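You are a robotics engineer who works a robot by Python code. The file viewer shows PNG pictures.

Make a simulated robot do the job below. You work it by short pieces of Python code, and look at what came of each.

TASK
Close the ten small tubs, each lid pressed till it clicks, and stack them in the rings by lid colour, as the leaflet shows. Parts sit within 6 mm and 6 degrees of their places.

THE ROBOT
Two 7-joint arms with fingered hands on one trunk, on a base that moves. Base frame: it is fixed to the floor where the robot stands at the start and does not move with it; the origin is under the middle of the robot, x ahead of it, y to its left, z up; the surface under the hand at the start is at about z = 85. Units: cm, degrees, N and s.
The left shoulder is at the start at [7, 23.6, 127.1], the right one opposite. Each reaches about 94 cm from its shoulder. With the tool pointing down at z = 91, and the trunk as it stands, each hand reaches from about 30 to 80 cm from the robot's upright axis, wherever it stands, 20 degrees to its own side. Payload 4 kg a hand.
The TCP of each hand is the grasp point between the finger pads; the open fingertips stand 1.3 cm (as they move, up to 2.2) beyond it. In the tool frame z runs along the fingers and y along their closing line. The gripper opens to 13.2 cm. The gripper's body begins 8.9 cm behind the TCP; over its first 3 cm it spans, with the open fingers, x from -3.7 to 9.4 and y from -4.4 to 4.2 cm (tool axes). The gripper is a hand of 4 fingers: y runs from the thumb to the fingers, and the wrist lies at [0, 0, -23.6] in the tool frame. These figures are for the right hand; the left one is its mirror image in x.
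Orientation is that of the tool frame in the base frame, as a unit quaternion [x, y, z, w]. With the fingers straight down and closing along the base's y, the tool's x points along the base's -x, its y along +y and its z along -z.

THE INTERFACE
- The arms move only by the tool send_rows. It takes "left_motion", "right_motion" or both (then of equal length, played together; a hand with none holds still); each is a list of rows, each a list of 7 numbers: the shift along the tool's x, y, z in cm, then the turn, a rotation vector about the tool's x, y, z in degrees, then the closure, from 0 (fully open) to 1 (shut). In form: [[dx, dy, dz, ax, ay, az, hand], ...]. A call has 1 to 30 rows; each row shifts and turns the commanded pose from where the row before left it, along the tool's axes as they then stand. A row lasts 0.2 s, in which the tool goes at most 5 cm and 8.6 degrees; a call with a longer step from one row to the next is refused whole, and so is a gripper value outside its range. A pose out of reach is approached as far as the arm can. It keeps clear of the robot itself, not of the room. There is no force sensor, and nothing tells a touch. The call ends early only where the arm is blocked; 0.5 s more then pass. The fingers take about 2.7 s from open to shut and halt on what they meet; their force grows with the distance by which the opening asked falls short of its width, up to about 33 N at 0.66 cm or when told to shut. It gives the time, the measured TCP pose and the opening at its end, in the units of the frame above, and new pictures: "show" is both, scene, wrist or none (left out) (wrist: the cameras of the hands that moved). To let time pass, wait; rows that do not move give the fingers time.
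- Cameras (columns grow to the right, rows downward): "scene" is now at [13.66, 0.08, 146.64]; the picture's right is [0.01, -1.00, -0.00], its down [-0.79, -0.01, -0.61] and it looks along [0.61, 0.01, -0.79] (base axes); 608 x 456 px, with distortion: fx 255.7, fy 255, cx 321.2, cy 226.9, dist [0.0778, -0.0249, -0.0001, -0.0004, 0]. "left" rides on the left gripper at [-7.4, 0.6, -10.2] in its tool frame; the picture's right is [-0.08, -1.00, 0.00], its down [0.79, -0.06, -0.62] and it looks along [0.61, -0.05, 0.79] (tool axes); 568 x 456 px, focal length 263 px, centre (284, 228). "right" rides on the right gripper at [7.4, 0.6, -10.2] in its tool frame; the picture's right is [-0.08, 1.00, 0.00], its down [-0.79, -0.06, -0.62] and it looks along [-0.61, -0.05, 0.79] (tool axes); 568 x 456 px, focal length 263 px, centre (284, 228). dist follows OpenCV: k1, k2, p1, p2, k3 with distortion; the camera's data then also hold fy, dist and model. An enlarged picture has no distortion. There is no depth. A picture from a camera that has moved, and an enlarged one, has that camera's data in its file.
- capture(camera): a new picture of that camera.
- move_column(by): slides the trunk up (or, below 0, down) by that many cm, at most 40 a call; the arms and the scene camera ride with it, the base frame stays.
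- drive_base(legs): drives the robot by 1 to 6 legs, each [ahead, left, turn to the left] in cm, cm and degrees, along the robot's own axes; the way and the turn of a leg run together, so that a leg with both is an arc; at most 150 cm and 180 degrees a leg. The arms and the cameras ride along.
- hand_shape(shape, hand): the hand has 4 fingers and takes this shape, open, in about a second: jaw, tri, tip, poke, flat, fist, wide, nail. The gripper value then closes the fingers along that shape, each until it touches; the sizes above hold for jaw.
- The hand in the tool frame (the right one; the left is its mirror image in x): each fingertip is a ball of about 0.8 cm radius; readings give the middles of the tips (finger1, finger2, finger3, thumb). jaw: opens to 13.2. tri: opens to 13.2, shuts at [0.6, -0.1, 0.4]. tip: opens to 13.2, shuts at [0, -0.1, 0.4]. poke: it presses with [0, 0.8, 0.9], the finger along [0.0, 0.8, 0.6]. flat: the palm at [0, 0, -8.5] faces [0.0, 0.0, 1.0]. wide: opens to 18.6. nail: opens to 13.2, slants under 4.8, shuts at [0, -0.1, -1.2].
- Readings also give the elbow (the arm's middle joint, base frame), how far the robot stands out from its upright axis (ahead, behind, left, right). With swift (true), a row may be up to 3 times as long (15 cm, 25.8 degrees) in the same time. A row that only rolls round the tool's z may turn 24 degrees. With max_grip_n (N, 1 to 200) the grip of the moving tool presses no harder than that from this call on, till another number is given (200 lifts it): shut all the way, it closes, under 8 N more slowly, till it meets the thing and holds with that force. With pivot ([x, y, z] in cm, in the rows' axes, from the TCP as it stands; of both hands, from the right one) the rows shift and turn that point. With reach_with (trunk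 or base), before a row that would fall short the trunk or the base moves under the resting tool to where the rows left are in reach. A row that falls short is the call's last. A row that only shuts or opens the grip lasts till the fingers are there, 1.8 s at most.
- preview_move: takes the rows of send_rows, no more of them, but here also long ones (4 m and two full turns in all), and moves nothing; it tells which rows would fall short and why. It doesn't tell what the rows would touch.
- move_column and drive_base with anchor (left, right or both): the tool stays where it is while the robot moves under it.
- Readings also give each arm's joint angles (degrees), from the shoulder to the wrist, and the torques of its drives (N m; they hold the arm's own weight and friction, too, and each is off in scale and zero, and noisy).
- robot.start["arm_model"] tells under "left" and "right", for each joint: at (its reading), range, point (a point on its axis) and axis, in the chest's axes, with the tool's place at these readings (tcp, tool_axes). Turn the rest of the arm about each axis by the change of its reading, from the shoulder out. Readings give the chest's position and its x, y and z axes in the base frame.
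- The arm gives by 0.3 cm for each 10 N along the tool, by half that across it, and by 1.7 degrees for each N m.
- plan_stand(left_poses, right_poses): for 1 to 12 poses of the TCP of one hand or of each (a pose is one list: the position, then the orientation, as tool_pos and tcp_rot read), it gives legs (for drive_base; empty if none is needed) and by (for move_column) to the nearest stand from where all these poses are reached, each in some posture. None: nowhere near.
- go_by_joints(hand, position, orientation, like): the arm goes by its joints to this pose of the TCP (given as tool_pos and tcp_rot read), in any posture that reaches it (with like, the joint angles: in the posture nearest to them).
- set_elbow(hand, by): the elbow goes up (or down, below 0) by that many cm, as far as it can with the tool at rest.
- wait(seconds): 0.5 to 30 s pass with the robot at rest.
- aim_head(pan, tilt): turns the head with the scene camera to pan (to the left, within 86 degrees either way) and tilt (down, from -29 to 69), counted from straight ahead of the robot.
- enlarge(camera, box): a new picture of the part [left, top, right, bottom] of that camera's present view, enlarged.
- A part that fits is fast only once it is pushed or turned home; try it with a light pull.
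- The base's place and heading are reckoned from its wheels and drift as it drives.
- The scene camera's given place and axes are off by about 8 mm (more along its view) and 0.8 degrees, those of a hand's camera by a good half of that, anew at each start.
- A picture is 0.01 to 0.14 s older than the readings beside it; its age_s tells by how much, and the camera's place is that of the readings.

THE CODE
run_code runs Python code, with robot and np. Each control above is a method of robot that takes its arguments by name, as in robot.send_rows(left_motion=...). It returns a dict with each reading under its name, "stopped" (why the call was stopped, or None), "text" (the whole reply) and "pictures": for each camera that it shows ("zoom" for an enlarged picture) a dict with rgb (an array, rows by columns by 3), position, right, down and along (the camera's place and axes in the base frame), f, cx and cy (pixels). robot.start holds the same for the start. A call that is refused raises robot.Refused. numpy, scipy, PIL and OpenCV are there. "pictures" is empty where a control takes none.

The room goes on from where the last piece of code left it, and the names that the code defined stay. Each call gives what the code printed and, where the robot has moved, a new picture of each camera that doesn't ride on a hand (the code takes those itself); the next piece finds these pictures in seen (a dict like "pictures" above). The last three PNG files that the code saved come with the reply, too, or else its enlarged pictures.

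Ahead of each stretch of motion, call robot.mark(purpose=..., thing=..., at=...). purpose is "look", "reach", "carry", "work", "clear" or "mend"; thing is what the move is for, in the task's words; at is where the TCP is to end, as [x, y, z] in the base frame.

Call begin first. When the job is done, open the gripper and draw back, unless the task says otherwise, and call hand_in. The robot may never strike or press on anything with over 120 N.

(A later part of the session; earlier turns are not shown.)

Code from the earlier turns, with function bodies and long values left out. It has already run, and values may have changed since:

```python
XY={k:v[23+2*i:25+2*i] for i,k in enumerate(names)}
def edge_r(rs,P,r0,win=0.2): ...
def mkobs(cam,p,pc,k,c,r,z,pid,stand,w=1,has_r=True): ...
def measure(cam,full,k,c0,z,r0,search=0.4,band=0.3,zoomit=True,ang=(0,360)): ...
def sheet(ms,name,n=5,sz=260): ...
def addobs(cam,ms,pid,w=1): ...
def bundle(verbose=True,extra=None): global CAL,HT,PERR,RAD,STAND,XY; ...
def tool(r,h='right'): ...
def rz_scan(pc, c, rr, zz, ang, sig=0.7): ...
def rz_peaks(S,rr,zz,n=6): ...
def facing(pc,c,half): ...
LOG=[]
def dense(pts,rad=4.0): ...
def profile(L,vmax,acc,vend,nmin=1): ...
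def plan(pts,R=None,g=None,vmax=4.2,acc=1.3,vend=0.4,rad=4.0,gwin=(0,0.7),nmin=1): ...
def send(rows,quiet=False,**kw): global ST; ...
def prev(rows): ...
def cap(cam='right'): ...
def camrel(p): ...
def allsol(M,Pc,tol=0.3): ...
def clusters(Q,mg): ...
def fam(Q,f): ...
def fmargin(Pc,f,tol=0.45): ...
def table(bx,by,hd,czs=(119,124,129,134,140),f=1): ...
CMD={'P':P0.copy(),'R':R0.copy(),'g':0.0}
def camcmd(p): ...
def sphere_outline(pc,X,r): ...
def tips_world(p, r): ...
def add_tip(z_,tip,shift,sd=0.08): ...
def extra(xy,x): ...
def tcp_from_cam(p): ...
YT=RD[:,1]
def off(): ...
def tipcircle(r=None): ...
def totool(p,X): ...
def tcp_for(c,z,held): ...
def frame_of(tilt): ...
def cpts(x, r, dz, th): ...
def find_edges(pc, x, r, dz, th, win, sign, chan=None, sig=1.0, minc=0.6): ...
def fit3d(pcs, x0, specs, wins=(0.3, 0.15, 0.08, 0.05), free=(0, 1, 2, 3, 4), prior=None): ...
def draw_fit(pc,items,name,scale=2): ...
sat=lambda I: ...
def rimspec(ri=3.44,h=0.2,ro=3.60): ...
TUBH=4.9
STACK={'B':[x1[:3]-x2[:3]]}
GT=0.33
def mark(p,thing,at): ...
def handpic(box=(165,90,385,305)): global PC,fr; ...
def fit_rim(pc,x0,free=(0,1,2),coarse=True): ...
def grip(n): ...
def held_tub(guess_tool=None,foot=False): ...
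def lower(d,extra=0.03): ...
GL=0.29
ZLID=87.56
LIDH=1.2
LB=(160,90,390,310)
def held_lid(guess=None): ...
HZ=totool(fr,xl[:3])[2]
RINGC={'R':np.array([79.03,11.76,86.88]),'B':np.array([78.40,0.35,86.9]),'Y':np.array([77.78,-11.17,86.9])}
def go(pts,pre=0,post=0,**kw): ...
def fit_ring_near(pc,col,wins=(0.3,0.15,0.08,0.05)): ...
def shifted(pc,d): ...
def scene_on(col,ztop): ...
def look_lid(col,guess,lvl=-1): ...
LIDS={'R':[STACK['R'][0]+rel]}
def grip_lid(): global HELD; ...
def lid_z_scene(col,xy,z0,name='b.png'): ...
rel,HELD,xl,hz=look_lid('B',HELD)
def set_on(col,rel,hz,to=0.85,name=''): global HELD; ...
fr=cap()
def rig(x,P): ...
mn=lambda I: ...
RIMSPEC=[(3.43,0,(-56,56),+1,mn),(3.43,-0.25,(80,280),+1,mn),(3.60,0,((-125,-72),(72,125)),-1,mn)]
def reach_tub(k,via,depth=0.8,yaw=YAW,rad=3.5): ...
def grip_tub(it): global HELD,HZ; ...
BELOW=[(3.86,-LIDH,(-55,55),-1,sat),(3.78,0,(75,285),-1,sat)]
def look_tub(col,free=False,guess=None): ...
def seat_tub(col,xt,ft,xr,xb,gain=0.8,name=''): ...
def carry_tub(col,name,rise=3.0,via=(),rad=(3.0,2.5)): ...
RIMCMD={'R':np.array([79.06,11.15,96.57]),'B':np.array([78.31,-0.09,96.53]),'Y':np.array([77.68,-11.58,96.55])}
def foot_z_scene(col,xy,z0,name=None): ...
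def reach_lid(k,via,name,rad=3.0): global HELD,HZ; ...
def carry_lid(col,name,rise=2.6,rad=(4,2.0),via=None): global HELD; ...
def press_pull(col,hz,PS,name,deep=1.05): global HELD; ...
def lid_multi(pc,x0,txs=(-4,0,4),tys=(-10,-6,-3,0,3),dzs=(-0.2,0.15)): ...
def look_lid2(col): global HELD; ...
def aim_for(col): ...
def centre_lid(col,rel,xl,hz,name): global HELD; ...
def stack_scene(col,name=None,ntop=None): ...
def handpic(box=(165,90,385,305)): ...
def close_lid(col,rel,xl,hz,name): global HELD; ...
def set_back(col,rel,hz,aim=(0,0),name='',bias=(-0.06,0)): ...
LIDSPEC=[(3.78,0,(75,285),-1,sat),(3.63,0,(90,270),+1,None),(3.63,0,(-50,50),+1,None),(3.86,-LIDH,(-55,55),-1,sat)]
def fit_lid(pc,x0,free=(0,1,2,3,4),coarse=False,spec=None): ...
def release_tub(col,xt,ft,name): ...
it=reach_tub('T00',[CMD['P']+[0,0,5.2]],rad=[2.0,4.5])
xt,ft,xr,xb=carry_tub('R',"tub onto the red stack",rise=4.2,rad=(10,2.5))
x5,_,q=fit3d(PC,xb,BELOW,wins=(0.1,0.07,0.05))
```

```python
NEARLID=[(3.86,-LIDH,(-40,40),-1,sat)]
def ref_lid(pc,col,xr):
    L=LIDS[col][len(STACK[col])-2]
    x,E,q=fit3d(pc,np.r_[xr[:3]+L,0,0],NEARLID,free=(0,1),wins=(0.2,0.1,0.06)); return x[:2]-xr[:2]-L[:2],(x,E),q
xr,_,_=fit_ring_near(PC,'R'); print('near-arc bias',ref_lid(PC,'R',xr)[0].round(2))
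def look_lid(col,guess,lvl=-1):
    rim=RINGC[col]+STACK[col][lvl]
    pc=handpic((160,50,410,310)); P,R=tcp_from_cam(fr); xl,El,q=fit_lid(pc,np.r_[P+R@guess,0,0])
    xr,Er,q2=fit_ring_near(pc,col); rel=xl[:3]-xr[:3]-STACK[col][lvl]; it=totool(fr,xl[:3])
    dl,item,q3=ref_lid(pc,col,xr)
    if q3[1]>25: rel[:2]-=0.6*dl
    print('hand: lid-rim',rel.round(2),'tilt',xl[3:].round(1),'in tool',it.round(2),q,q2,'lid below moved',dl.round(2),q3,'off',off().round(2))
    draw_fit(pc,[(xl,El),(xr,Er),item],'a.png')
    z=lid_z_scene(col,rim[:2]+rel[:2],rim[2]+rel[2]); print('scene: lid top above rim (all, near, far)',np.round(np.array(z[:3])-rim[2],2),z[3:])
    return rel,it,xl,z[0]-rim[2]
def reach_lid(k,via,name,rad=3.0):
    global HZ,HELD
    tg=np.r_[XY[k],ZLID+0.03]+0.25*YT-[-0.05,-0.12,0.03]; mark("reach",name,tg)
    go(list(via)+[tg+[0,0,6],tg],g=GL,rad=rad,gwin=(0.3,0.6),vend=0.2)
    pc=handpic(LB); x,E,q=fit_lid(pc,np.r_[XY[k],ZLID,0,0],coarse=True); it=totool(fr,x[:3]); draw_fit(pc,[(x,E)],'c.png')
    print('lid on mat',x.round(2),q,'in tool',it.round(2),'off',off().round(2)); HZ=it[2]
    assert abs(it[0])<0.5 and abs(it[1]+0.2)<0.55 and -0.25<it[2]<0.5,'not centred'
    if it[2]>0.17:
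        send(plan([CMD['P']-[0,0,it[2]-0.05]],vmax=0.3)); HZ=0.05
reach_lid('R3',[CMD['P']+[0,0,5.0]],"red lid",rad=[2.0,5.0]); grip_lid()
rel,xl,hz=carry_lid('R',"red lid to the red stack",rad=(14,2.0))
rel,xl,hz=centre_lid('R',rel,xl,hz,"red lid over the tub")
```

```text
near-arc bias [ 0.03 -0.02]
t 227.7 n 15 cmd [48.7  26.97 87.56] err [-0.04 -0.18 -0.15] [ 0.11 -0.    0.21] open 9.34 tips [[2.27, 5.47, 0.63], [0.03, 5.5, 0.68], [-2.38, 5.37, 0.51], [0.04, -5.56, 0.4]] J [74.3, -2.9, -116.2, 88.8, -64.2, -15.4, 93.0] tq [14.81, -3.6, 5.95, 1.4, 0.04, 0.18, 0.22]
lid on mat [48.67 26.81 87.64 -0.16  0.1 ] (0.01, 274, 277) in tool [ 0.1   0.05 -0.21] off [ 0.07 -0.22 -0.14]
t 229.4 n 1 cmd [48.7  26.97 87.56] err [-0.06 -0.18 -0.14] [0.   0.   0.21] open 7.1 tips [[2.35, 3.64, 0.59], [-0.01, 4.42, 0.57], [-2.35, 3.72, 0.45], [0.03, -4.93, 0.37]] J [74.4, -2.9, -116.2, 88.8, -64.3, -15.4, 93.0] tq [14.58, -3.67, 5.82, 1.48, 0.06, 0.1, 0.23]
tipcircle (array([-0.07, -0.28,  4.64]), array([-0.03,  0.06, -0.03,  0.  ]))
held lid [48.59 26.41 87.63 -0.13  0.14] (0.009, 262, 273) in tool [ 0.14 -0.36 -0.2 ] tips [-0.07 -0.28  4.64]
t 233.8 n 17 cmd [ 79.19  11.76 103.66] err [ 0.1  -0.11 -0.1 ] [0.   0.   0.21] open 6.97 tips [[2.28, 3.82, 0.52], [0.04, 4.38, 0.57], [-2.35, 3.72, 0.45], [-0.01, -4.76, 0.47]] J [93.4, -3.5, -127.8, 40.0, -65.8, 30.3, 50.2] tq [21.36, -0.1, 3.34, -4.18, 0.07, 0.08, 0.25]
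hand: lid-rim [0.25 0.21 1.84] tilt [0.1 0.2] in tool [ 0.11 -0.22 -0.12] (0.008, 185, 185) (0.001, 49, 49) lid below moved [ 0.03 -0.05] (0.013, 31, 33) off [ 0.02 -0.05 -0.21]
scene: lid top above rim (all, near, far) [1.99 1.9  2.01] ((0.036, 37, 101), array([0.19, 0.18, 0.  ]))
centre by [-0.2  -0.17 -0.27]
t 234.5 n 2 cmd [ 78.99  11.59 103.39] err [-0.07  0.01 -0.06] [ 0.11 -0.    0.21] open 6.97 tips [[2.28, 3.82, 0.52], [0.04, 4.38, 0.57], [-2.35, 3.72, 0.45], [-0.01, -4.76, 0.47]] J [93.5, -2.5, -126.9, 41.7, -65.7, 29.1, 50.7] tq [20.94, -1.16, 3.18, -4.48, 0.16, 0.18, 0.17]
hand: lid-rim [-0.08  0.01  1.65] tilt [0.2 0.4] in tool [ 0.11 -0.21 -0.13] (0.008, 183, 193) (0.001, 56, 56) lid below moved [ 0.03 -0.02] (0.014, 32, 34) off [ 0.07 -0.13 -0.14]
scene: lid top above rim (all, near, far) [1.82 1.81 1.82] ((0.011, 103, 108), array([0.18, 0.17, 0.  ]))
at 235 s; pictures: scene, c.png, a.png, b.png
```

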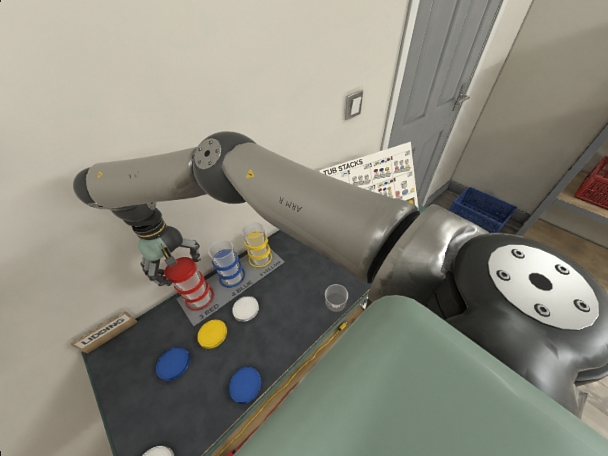

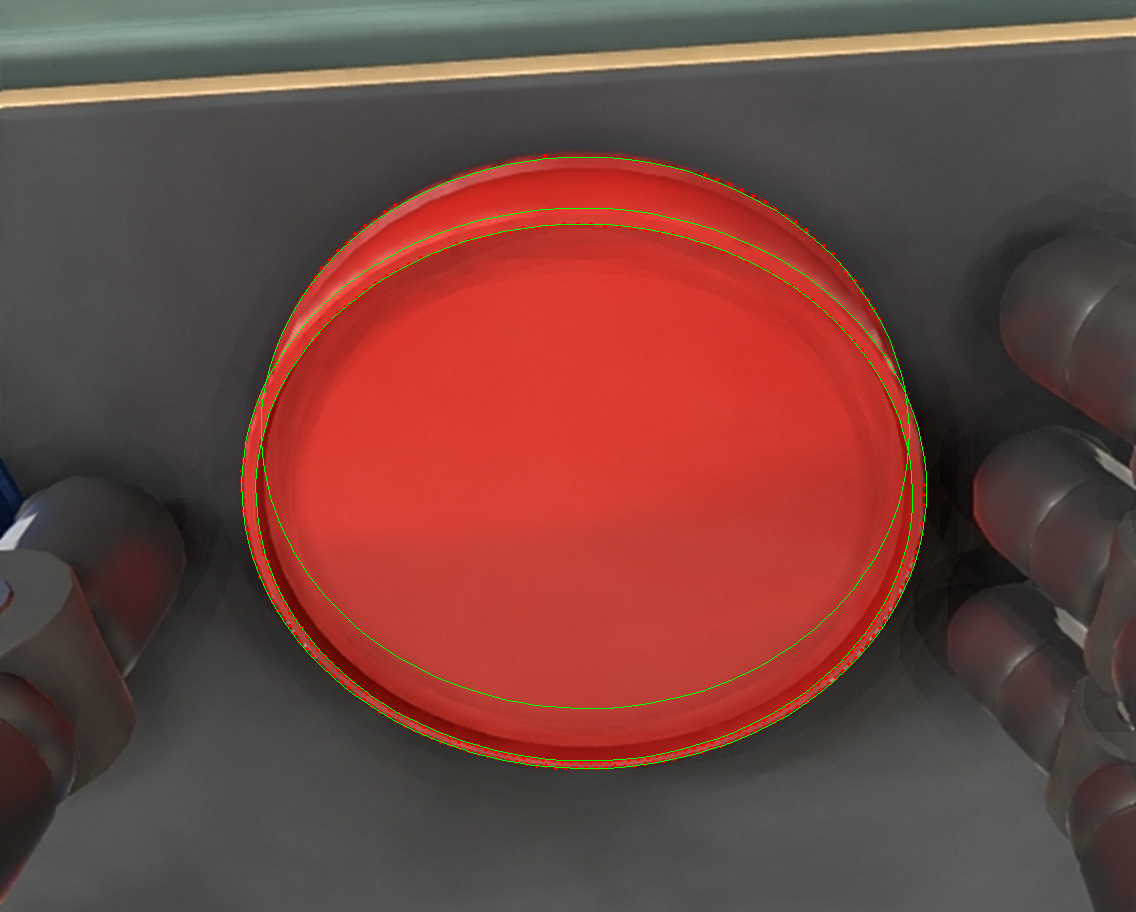

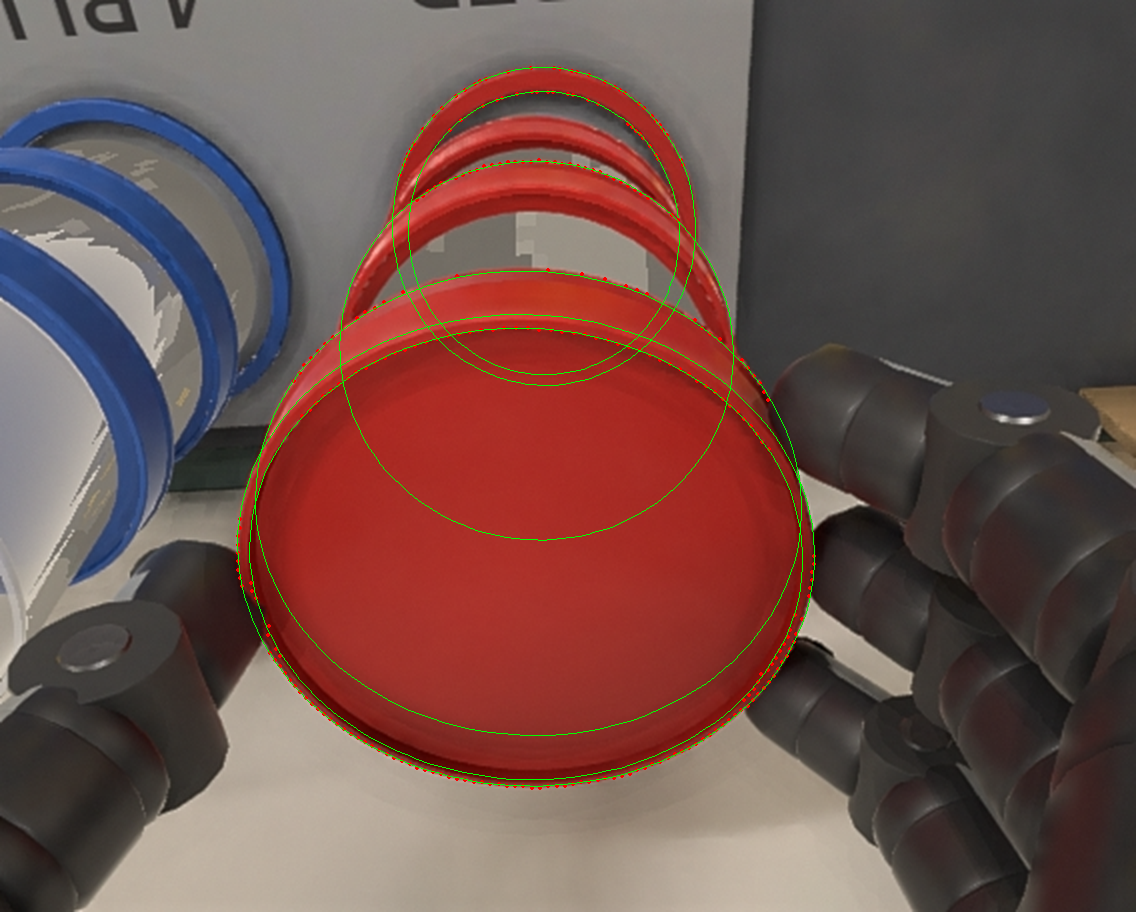

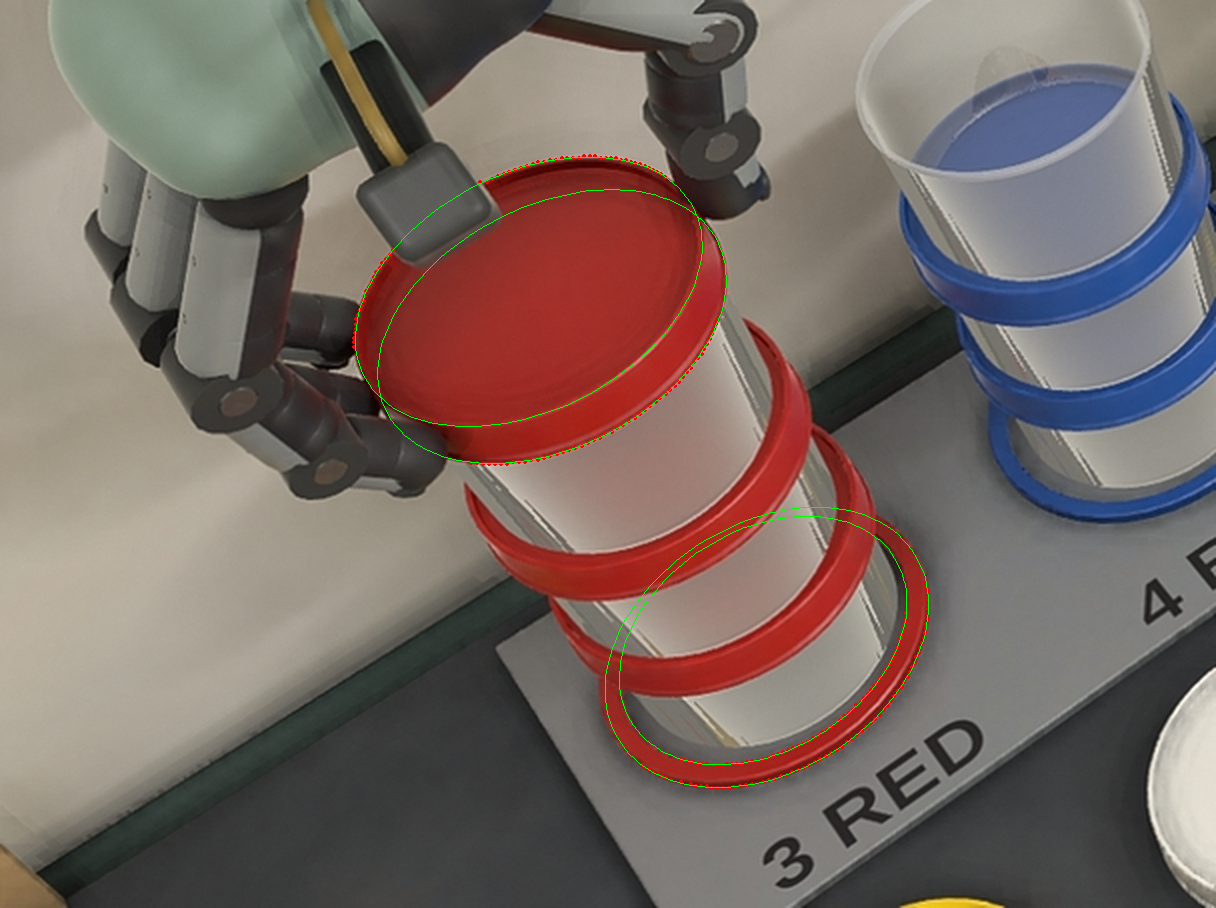

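```python
_lzs=lid_z_scene
def lid_z_scene(col,xy,z0,name='b.png'):
    z=_lzs(col,xy,z0,name)
    ps,ring,sh,q=scene_on(col,z0); L=LIDS[col][len(STACK[col])-2]
    x,E,q=fit3d(ps,np.r_[RINGC[col]+L,0,0],[(3.86,-1.42,(-50,50),-1,sat)],free=(2,),wins=(0.3,0.15,0.08)); b=x[2]-RINGC[col][2]-L[2]
    return z[0]-b,z[1]-b,z[2]-b,z[3],round(b,2)
rel,HELD,xl,hz=look_lid('R',HELD)
rel,hz,ok=close_lid('R',rel,xl,hz,"red lid"); print('fast:',ok); assert ok
h=set_back('R',rel,hz,aim=aim_for('R'),name="closed red tub",bias=(-0.02,0))
```

```text
hand: lid-rim [-0.08  0.    1.64] tilt [0.2 0.3] in tool [ 0.11 -0.22 -0.13] (0.007, 184, 184) (0.001, 51, 51) lid below moved [ 0.03 -0.01] (0.013, 28, 34) off [ 0.07 -0.13 -0.14]
scene: lid top above rim (all, near, far) [1.71 1.71 1.71] ((0.012, 103, 108), np.float64(0.1))
t 235.6 n 4 cmd [ 78.99  11.59 102.01] err [ 0.08 -0.09  0.28] [-0.   -0.11  0.21] open 6.78 tips [[2.28, 3.66, 0.45], [0.0, 4.29, 0.45], [-2.32, 3.6, 0.47], [-0.04, -4.54, 0.35]] J [92.1, -3.3, -127.6, 39.9, -65.0, 29.2, 50.4] tq [17.68, -0.69, 2.48, -3.35, 0.17, 0.1, 0.22]
hand: lid-rim [-0.13 -0.14  0.74] tilt [ 2.8 -4.1] in tool [ 0.15 -0.38 -0.23] (0.009, 115, 123) (0.006, 86, 86) lid below moved [ 0.05 -0.1 ] (0.008, 27, 31) off [0.01 0.13 0.24]
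scene: lid top above rim (all, near, far) [0.62 0.62 0.7 ] ((0.022, 32, 55), np.float64(0.19))
Traceback (most recent call last):
  File "code83", line 9, in <module>
    rel,hz,ok=close_lid('R',rel,xl,hz,"red lid"); print('fast:',ok); assert ok
              ~~~~~~~~~^^^^^^^^^^^^^^^^^^^^^^^^^
  File "code76", line 11, in close_lid
    assert hz<0.8 and np.abs(xl[3:]).max()<2 and np.linalg.norm(rel[:2])<0.25 and HELD[2]<0.22,'not on'
           ^^^^^^^^^^^^^^^^^^^^^^^^^^^^^^^^^^^^^^^^^^^^^^^^^^^^^^^^^^^^^^^^^^^^^^^^^^^^^^^^^^^
AssertionError: not on
at 236 s; pictures: scene, a.png, b.png
```

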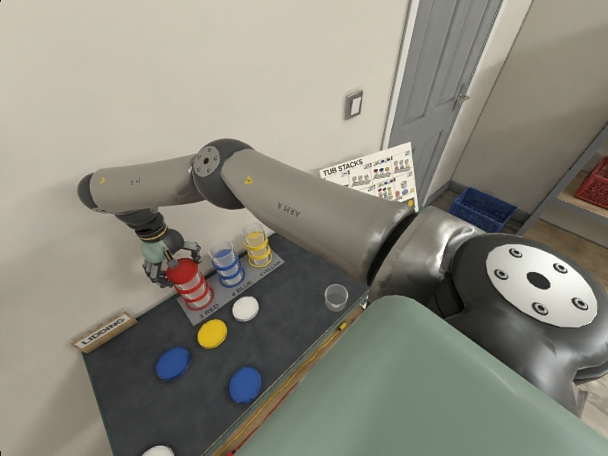

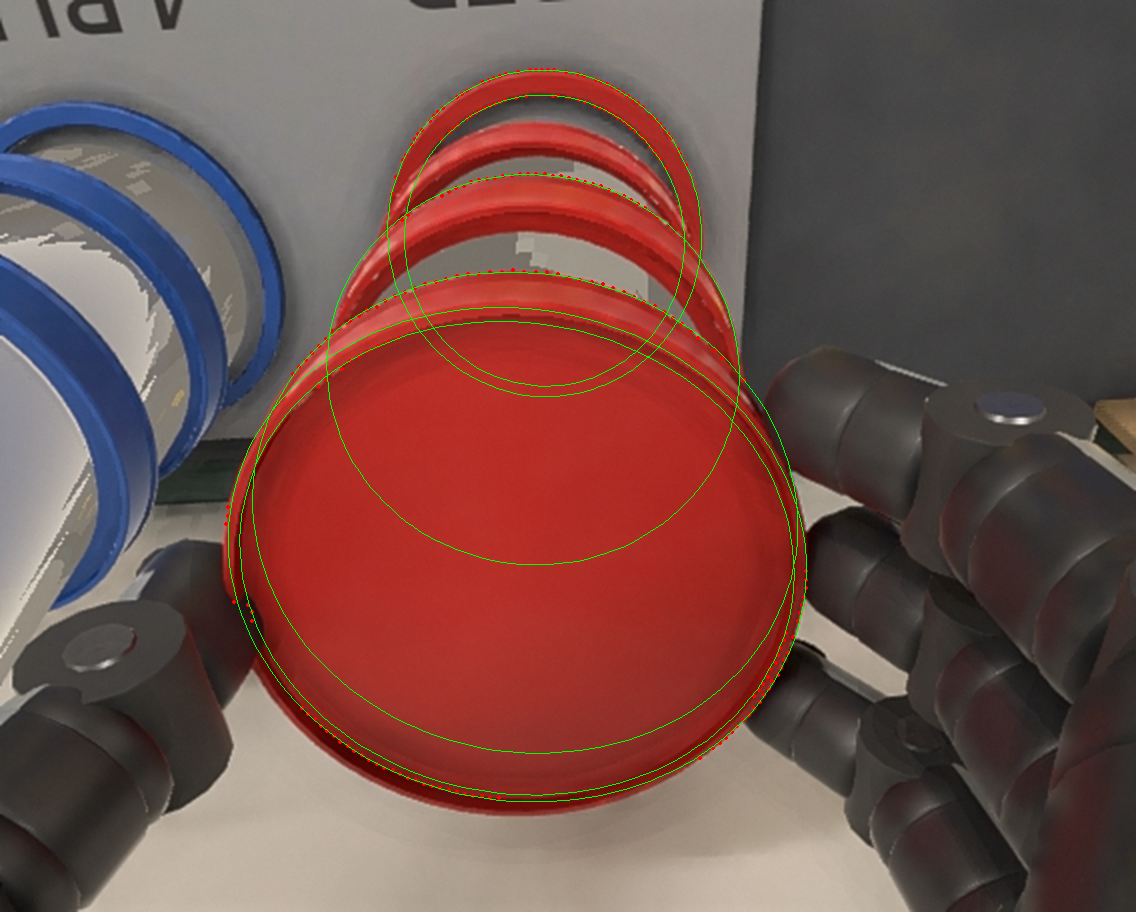

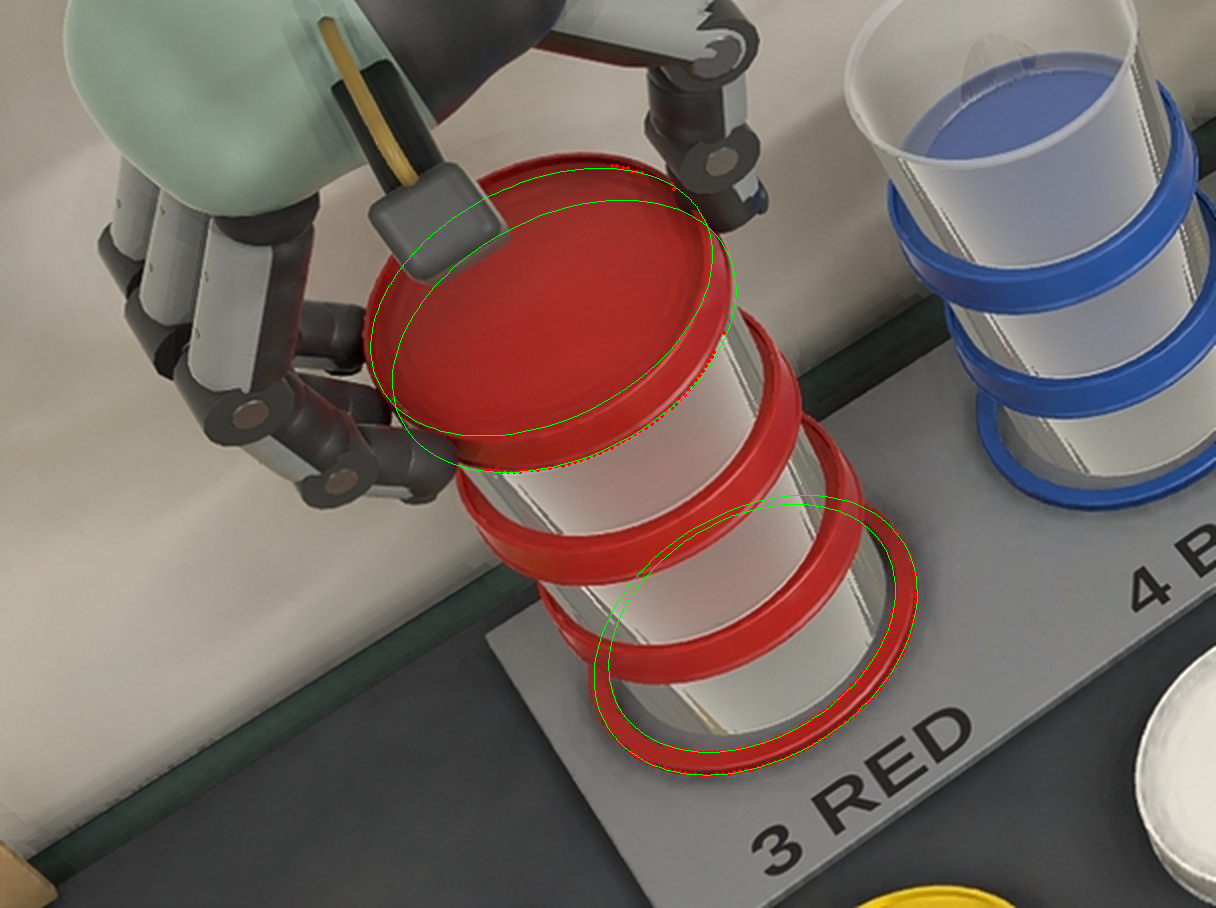

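```python
import inspect
print(CMD)
r=look_lid2('R')
print(r)
```

```text
{'P': array([ 78.99361947,  11.5885323 , 102.00559784]), 'R': array([[-0.99834182,  0.05756403,  0.        ],
       [ 0.05756403,  0.99834182,  0.        ],
       [ 0.        ,  0.        , -1.        ]]), 'g': 1.0}
lid-rim [-0.14 -0.12  0.85] tilt [-2.5 -7.1] (0.009, 216, 233) in tool [ 0.2  -0.31 -0.34] skirt centre [ 0.02 -0.18 -0.44]
foot [ 0.19 -0.17] (0.005, 42, 42)
(array([-0.14365442, -0.12394778,  0.84524172]), array([ 78.78380766,  11.42340951, 102.58159258,  -2.49774613,  -7.08328489]))
at 236 s; pictures: a.png
```

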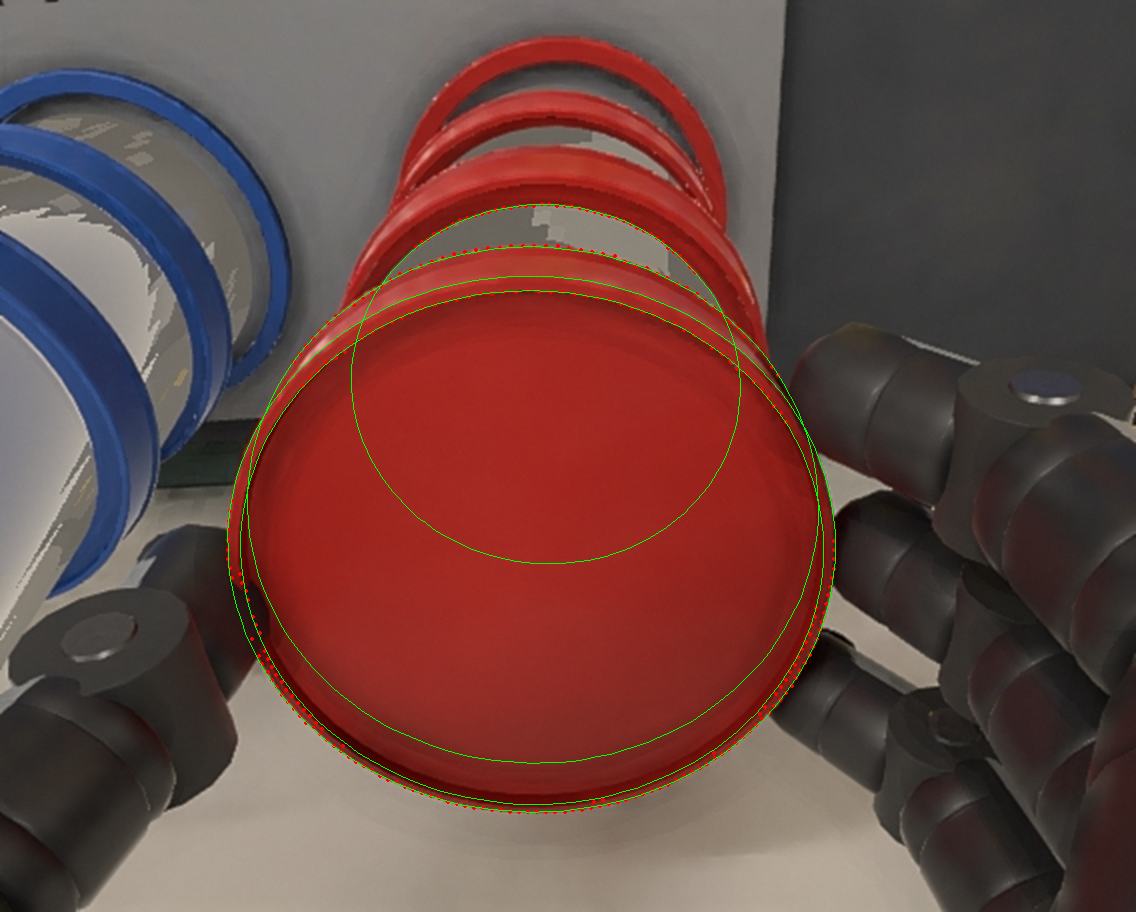

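```python
P0=CMD['P'].copy(); tg=P0+[0.14,0.0,0.58]
mark("mend","red lid caught on the rim",tg)
send(plan([P0+[0.0,0,0.45],tg],vmax=0.3,vend=0.15,rad=0.15))
rel,x=look_lid2('R')
```

```text
t 236.5 n 3 cmd [ 79.13  11.59 102.59] err [-0.02 -0.12  0.04] [ 0.11 -0.    0.21] open 6.78 tips [[2.28, 3.66, 0.45], [0.04, 4.35, 0.59], [-2.32, 3.6, 0.47], [-0.04, -4.54, 0.35]] J [92.4, -3.2, -127.5, 39.9, -65.3, 29.5, 50.2] tq [20.81, -1.26, 3.1, -4.37, 0.01, 0.17, 0.23]
lid-rim [-0.05 -0.09  1.22] tilt [-2.4 -6.2] (0.009, 218, 231) in tool [ 0.2  -0.32 -0.33] skirt centre [ 0.1  -0.14 -0.07]
foot [ 0.27 -0.14] (0.008, 42, 42)
at 236 s; pictures: scene, a.png
```

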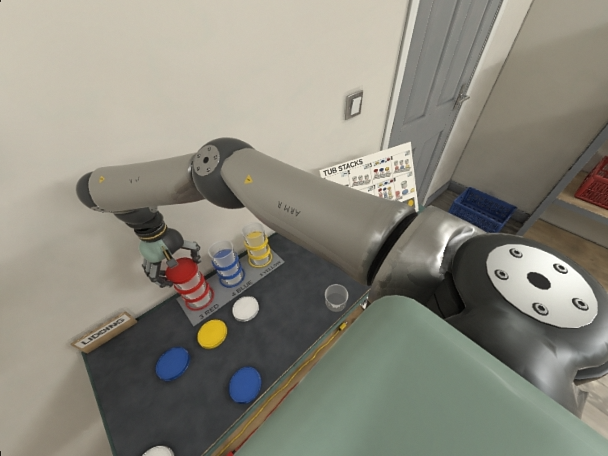

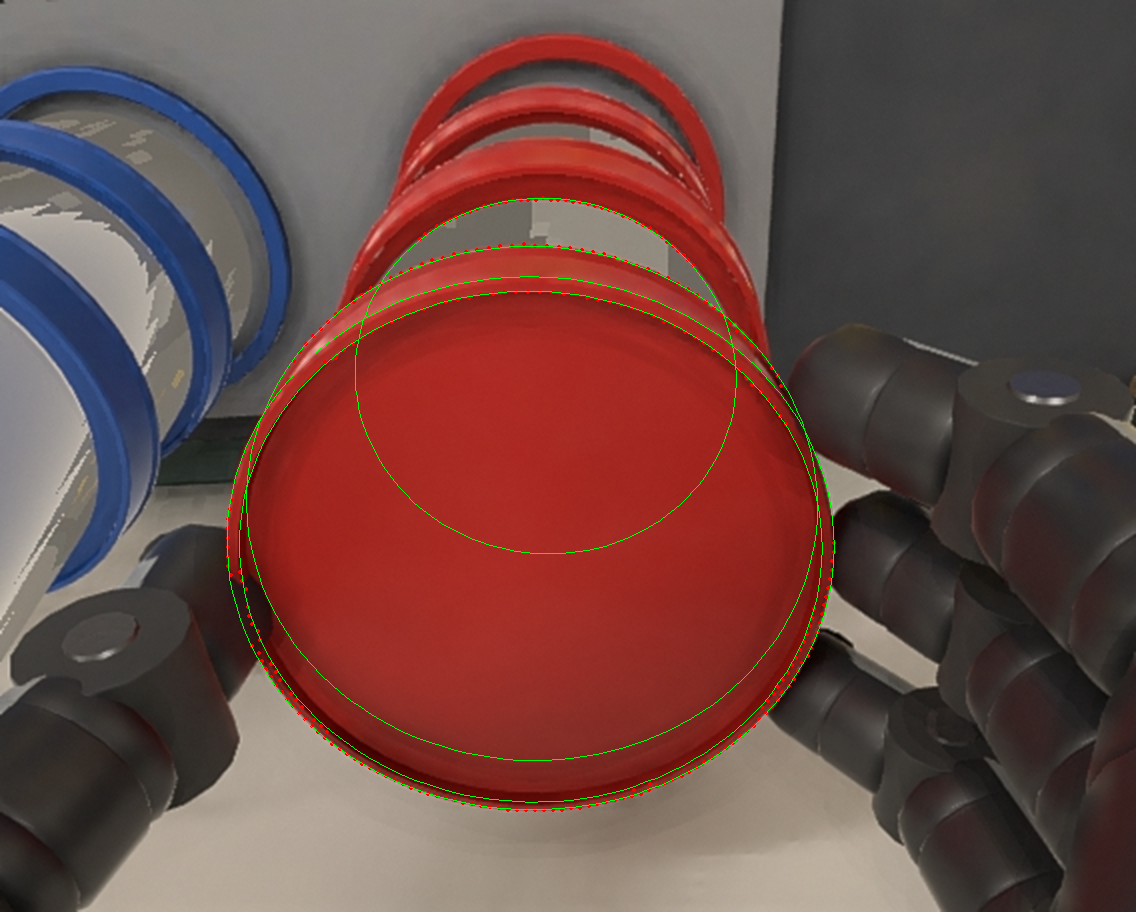

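```python
print(LIDSPEC,LIDH,TUBH)
pc=handpic((210,60,340,170))
xr,Er,q2=fit_ring_near(pc,'R'); print('ring',xr.round(2),q2)
items=[(xr,Er)]
for i,L in enumerate(LIDS['R']):
    x,E,q=fit3d(pc,np.r_[xr[:3]+L,0,0],[(3.86,-LIDH,(-38,38),-1,sat)],free=(0,1),wins=(0.3,0.15,0.08)); print(i,(x[:2]-xr[:2]-L[:2]).round(2),q); items.append((x,E))
xf,Ef,qf=fit3d(pc,np.r_[xr[:3]+STACK['R'][-1],0,0],[(3.38,-TUBH,(-42,42),+1,sat)],free=(0,1),wins=(0.3,0.15,0.08)); print('foot',(xf[:2]-xr[:2]-STACK['R'][-1][:2]).round(2),qf)
items.append((xf,Ef)); draw_fit(pc,items,'a.png')
ps=stack_scene('R','b.png')
from PIL import Image
Image.fromarray(ps['rgb']).resize((1216,912),Image.BICUBIC).save('c.png')
print(foot_z_scene('R',RINGC['R'][:2]+STACK['R'][-1][:2],RINGC['R'][2]+STACK['R'][-1][2]-4.73), RINGC['R'][2]+STACK['R'][-1][2]-4.73)
```

```text
[(3.78, 0, (75, 285), -1, <function <lambda> at 0x7fbd45673ec0>), (3.63, 0, (90, 270), 1, None), (3.63, 0, (-50, 50), 1, None), (3.86, -1.2, (-55, 55), -1, <function <lambda> at 0x7fbd45673ec0>)] 1.2 4.9
ring [79.03 11.27 86.88  0.    0.  ] (0.007, 110, 112)
0 [ 0.06 -0.01] (0.005, 38, 38)
1 [ 0.08 -0.03] (0.003, 36, 37)
foot [ 0.28 -0.14] (0.005, 42, 42)
R 0 z 5.22 xy at nominal z [0.05, -0.15] foot z 0.05 lid-foot 5.17 (0.013, 61, 67)
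R 1 z 10.37 xy at nominal z [-0.02, -0.04] foot z 5.18 lid-foot 5.19 (0.014, 63, 70)
(np.float64(97.2291692185992), (0.011, 22, 28)) 97.00635086316008
at 236 s; pictures: a.png, b.png, c.png
```

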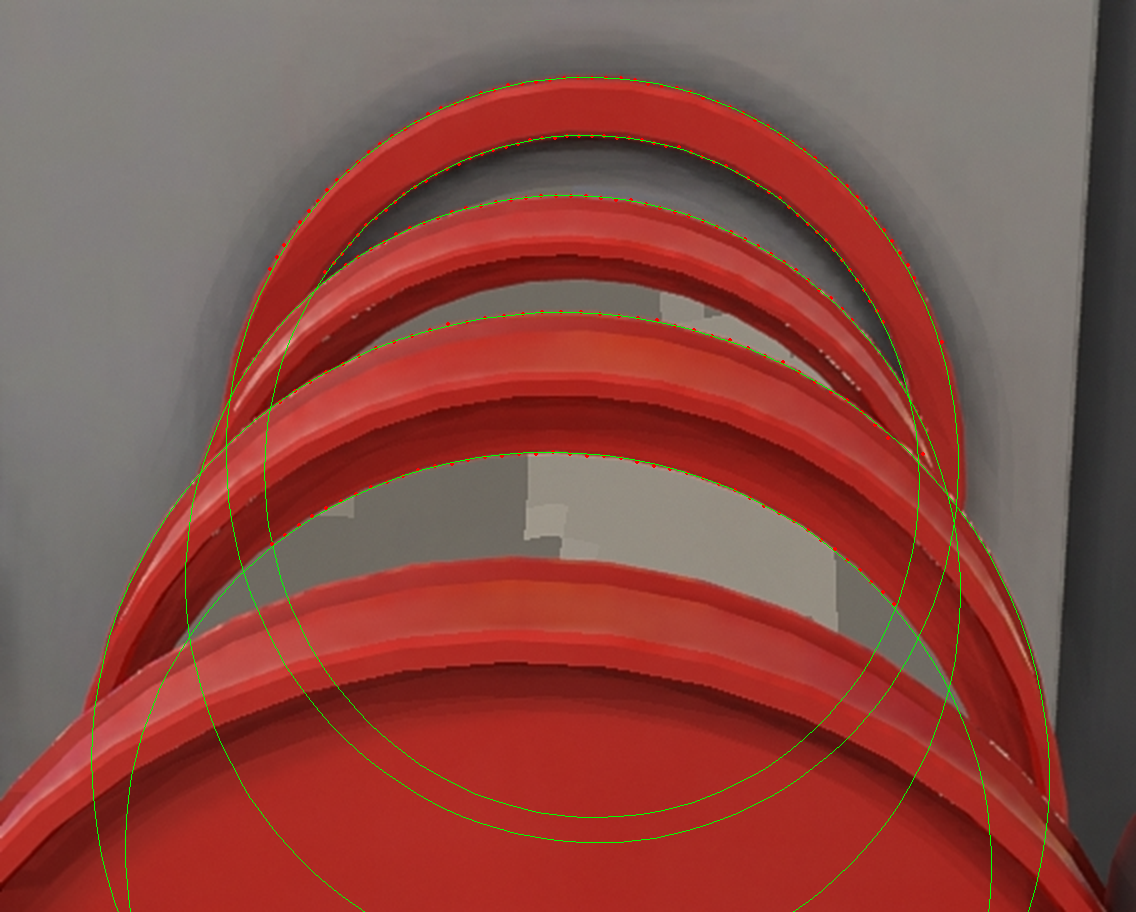

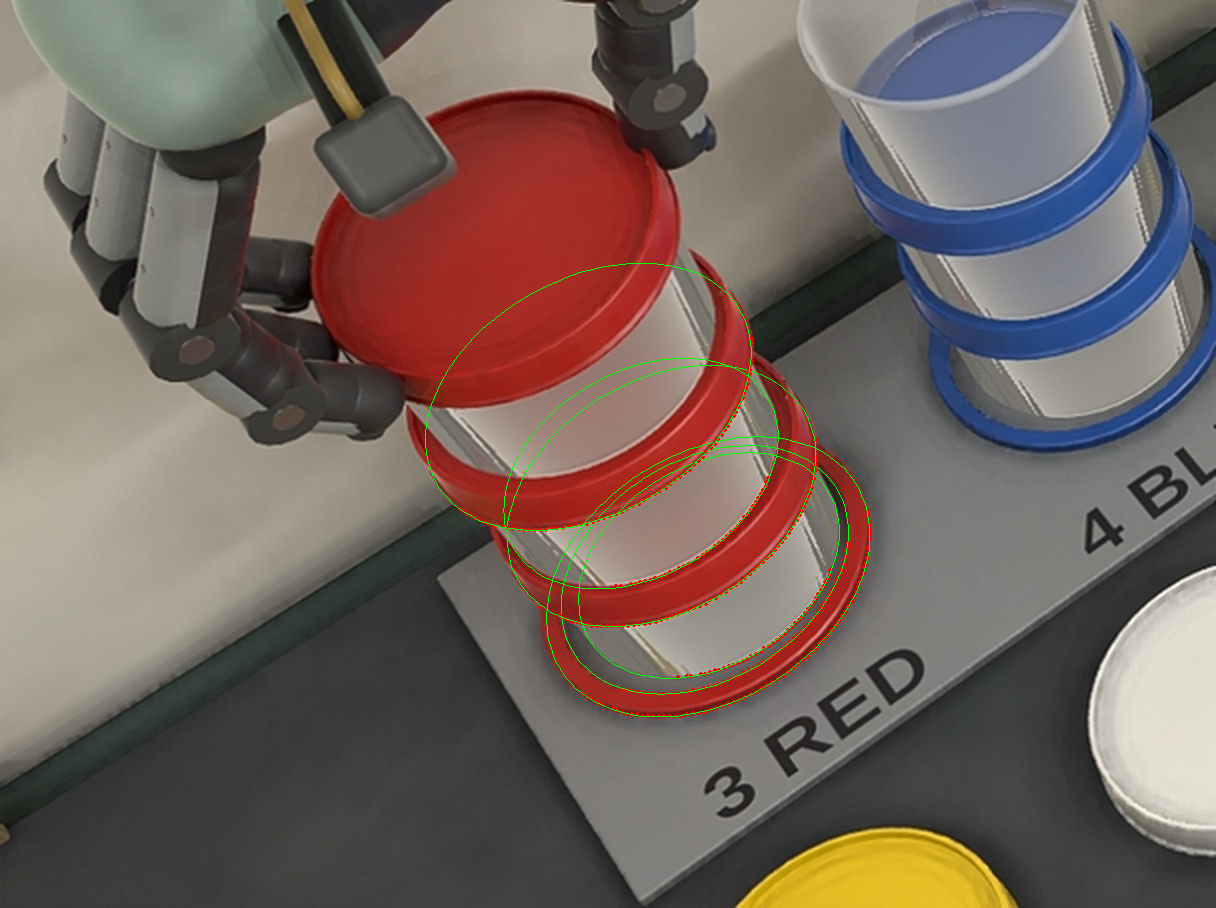

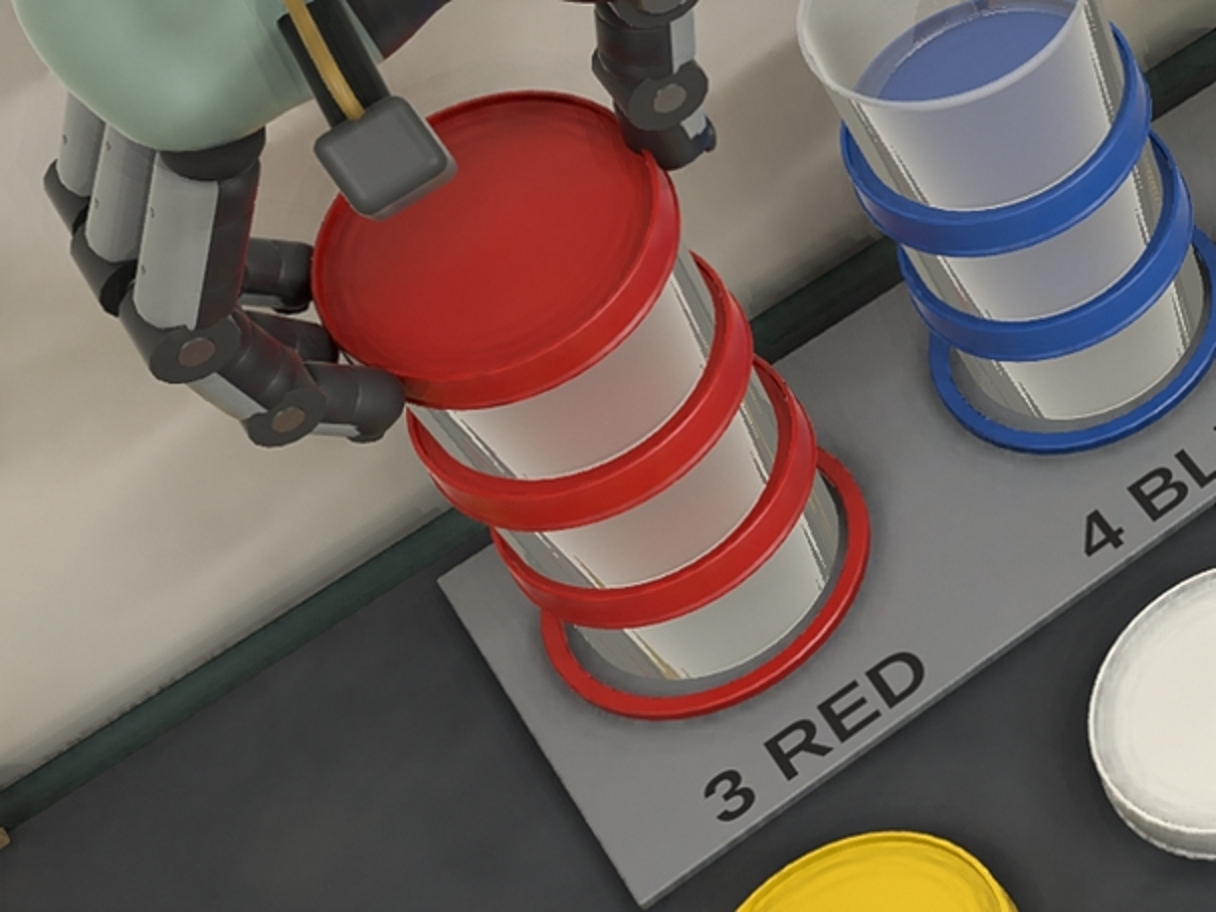

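```python
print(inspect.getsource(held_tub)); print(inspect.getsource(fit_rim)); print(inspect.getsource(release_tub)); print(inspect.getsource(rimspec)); print(BELOW,NEARLID)
x2,E2,q2=fit3d(pc,np.r_[xr[:2]+LIDS['R'][1][:2],xr[2]+LIDS['R'][1][2]-0.5,0,0],[(3.38,-TUBH,(-25,25),+1,sat)],free=(0,),wins=(0.3,0.15,0.08)); print('tub2 foot',(x2[:2]-xr[:2]-LIDS['R'][1][:2]).round(2),q2)
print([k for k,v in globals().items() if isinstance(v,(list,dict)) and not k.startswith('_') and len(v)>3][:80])
for l in LOG[-14:]: print(l[0].round(2),l[1].round(2),l[2].round(2),l[3]['right_opening'],l[3]['right_joint torques'])
```

```text
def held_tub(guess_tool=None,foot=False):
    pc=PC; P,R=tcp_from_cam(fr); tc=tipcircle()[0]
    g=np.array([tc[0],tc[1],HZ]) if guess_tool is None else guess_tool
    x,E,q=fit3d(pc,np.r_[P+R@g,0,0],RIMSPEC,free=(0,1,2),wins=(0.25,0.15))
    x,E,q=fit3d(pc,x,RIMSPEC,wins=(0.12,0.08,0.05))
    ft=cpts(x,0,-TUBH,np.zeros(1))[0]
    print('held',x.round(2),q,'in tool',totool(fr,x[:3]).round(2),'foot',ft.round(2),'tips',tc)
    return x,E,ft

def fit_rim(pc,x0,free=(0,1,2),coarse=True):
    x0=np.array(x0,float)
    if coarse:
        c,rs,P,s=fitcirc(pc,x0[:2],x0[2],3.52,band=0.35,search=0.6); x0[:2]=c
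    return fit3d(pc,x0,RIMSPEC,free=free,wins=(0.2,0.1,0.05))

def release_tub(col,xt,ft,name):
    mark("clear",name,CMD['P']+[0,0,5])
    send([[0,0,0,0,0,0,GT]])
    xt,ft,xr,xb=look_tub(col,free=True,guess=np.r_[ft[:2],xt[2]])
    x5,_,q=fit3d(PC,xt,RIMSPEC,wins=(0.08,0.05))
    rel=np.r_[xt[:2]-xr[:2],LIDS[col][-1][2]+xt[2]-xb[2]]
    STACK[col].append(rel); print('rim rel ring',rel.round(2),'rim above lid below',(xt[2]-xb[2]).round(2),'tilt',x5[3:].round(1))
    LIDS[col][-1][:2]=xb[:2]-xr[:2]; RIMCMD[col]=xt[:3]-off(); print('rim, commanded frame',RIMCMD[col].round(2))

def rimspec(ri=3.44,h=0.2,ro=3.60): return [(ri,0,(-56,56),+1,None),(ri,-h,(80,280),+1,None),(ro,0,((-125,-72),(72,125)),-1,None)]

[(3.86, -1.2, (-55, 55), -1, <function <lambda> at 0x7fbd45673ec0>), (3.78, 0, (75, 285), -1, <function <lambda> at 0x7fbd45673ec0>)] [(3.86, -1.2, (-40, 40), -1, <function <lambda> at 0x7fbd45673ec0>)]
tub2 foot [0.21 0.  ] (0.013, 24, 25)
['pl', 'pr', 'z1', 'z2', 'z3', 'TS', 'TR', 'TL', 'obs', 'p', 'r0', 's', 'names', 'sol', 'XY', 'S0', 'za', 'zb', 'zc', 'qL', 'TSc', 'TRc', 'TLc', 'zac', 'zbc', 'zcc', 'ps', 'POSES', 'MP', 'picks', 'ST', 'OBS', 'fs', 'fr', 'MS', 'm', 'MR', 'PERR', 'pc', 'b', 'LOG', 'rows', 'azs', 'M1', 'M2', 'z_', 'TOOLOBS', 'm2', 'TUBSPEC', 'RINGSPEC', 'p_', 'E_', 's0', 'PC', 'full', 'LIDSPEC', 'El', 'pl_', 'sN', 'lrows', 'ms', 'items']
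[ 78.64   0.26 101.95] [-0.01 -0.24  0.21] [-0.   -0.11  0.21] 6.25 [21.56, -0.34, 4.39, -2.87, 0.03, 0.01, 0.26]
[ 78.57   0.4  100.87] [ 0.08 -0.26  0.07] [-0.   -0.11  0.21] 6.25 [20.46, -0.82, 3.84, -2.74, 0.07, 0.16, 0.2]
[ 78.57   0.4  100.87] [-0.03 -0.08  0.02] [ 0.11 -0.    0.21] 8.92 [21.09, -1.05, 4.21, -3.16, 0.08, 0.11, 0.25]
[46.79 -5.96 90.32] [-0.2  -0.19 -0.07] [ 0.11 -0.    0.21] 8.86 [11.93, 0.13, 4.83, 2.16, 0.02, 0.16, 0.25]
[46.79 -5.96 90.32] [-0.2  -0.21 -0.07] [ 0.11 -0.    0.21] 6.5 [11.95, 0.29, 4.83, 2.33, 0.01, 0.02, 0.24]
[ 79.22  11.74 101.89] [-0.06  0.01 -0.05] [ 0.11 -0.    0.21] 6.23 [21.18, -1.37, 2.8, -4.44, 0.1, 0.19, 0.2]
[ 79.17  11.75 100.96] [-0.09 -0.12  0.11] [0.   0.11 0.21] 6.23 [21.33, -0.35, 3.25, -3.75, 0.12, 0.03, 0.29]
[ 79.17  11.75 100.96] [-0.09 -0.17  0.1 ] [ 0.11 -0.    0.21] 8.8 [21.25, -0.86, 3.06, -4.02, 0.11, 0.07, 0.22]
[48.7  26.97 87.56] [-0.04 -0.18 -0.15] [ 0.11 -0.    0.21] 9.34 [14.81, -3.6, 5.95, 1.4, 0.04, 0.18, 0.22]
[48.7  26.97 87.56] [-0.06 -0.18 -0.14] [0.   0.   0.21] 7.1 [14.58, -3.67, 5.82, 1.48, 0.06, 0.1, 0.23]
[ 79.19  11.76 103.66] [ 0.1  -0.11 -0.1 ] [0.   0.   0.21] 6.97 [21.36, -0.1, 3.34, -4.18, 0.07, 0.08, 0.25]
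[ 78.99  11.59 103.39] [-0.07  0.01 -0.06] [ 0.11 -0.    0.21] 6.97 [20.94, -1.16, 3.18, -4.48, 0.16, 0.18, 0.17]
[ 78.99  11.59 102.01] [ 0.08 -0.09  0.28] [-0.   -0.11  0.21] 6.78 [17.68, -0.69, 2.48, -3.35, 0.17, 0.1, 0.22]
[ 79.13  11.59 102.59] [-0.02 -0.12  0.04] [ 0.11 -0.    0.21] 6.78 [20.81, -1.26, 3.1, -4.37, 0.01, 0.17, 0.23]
at 236 s; pictures: none, as the robot has not moved
```

```python
P0=CMD['P'].copy(); tg=P0+[0.12,-0.02,-0.05]
mark("mend","red lid caught on the rim",tg)
send(plan([tg],vmax=0.2,vend=0.1,nmin=2))
rel,x=look_lid2('R')
xr,Er,q2=fit_ring_near(PC,'R'); print('lid below',ref_lid(PC,'R',xr)[0].round(2))
```

```text
t 237.2 n 2 cmd [ 79.25  11.57 102.54] err [-0.04 -0.06  0.09] [ 0.11 -0.    0.21] open 6.78 tips [[2.28, 3.66, 0.45], [0.04, 4.35, 0.59], [-2.32, 3.6, 0.47], [-0.04, -4.54, 0.35]] J [92.3, -3.6, -128.0, 39.0, -65.3, 30.1, 49.8] tq [20.77, -1.03, 3.14, -4.58, 0.15, 0.16, 0.21]
lid-rim [ 0.13 -0.11  1.11] tilt [-2.4 -6.3] (0.008, 214, 221) in tool [ 0.2  -0.32 -0.32] skirt centre [ 0.28 -0.16 -0.18]
foot [ 0.28 -0.15] (0.006, 42, 42)
lid below [ 0.08 -0.06]
at 237 s; pictures: scene, a.png
```

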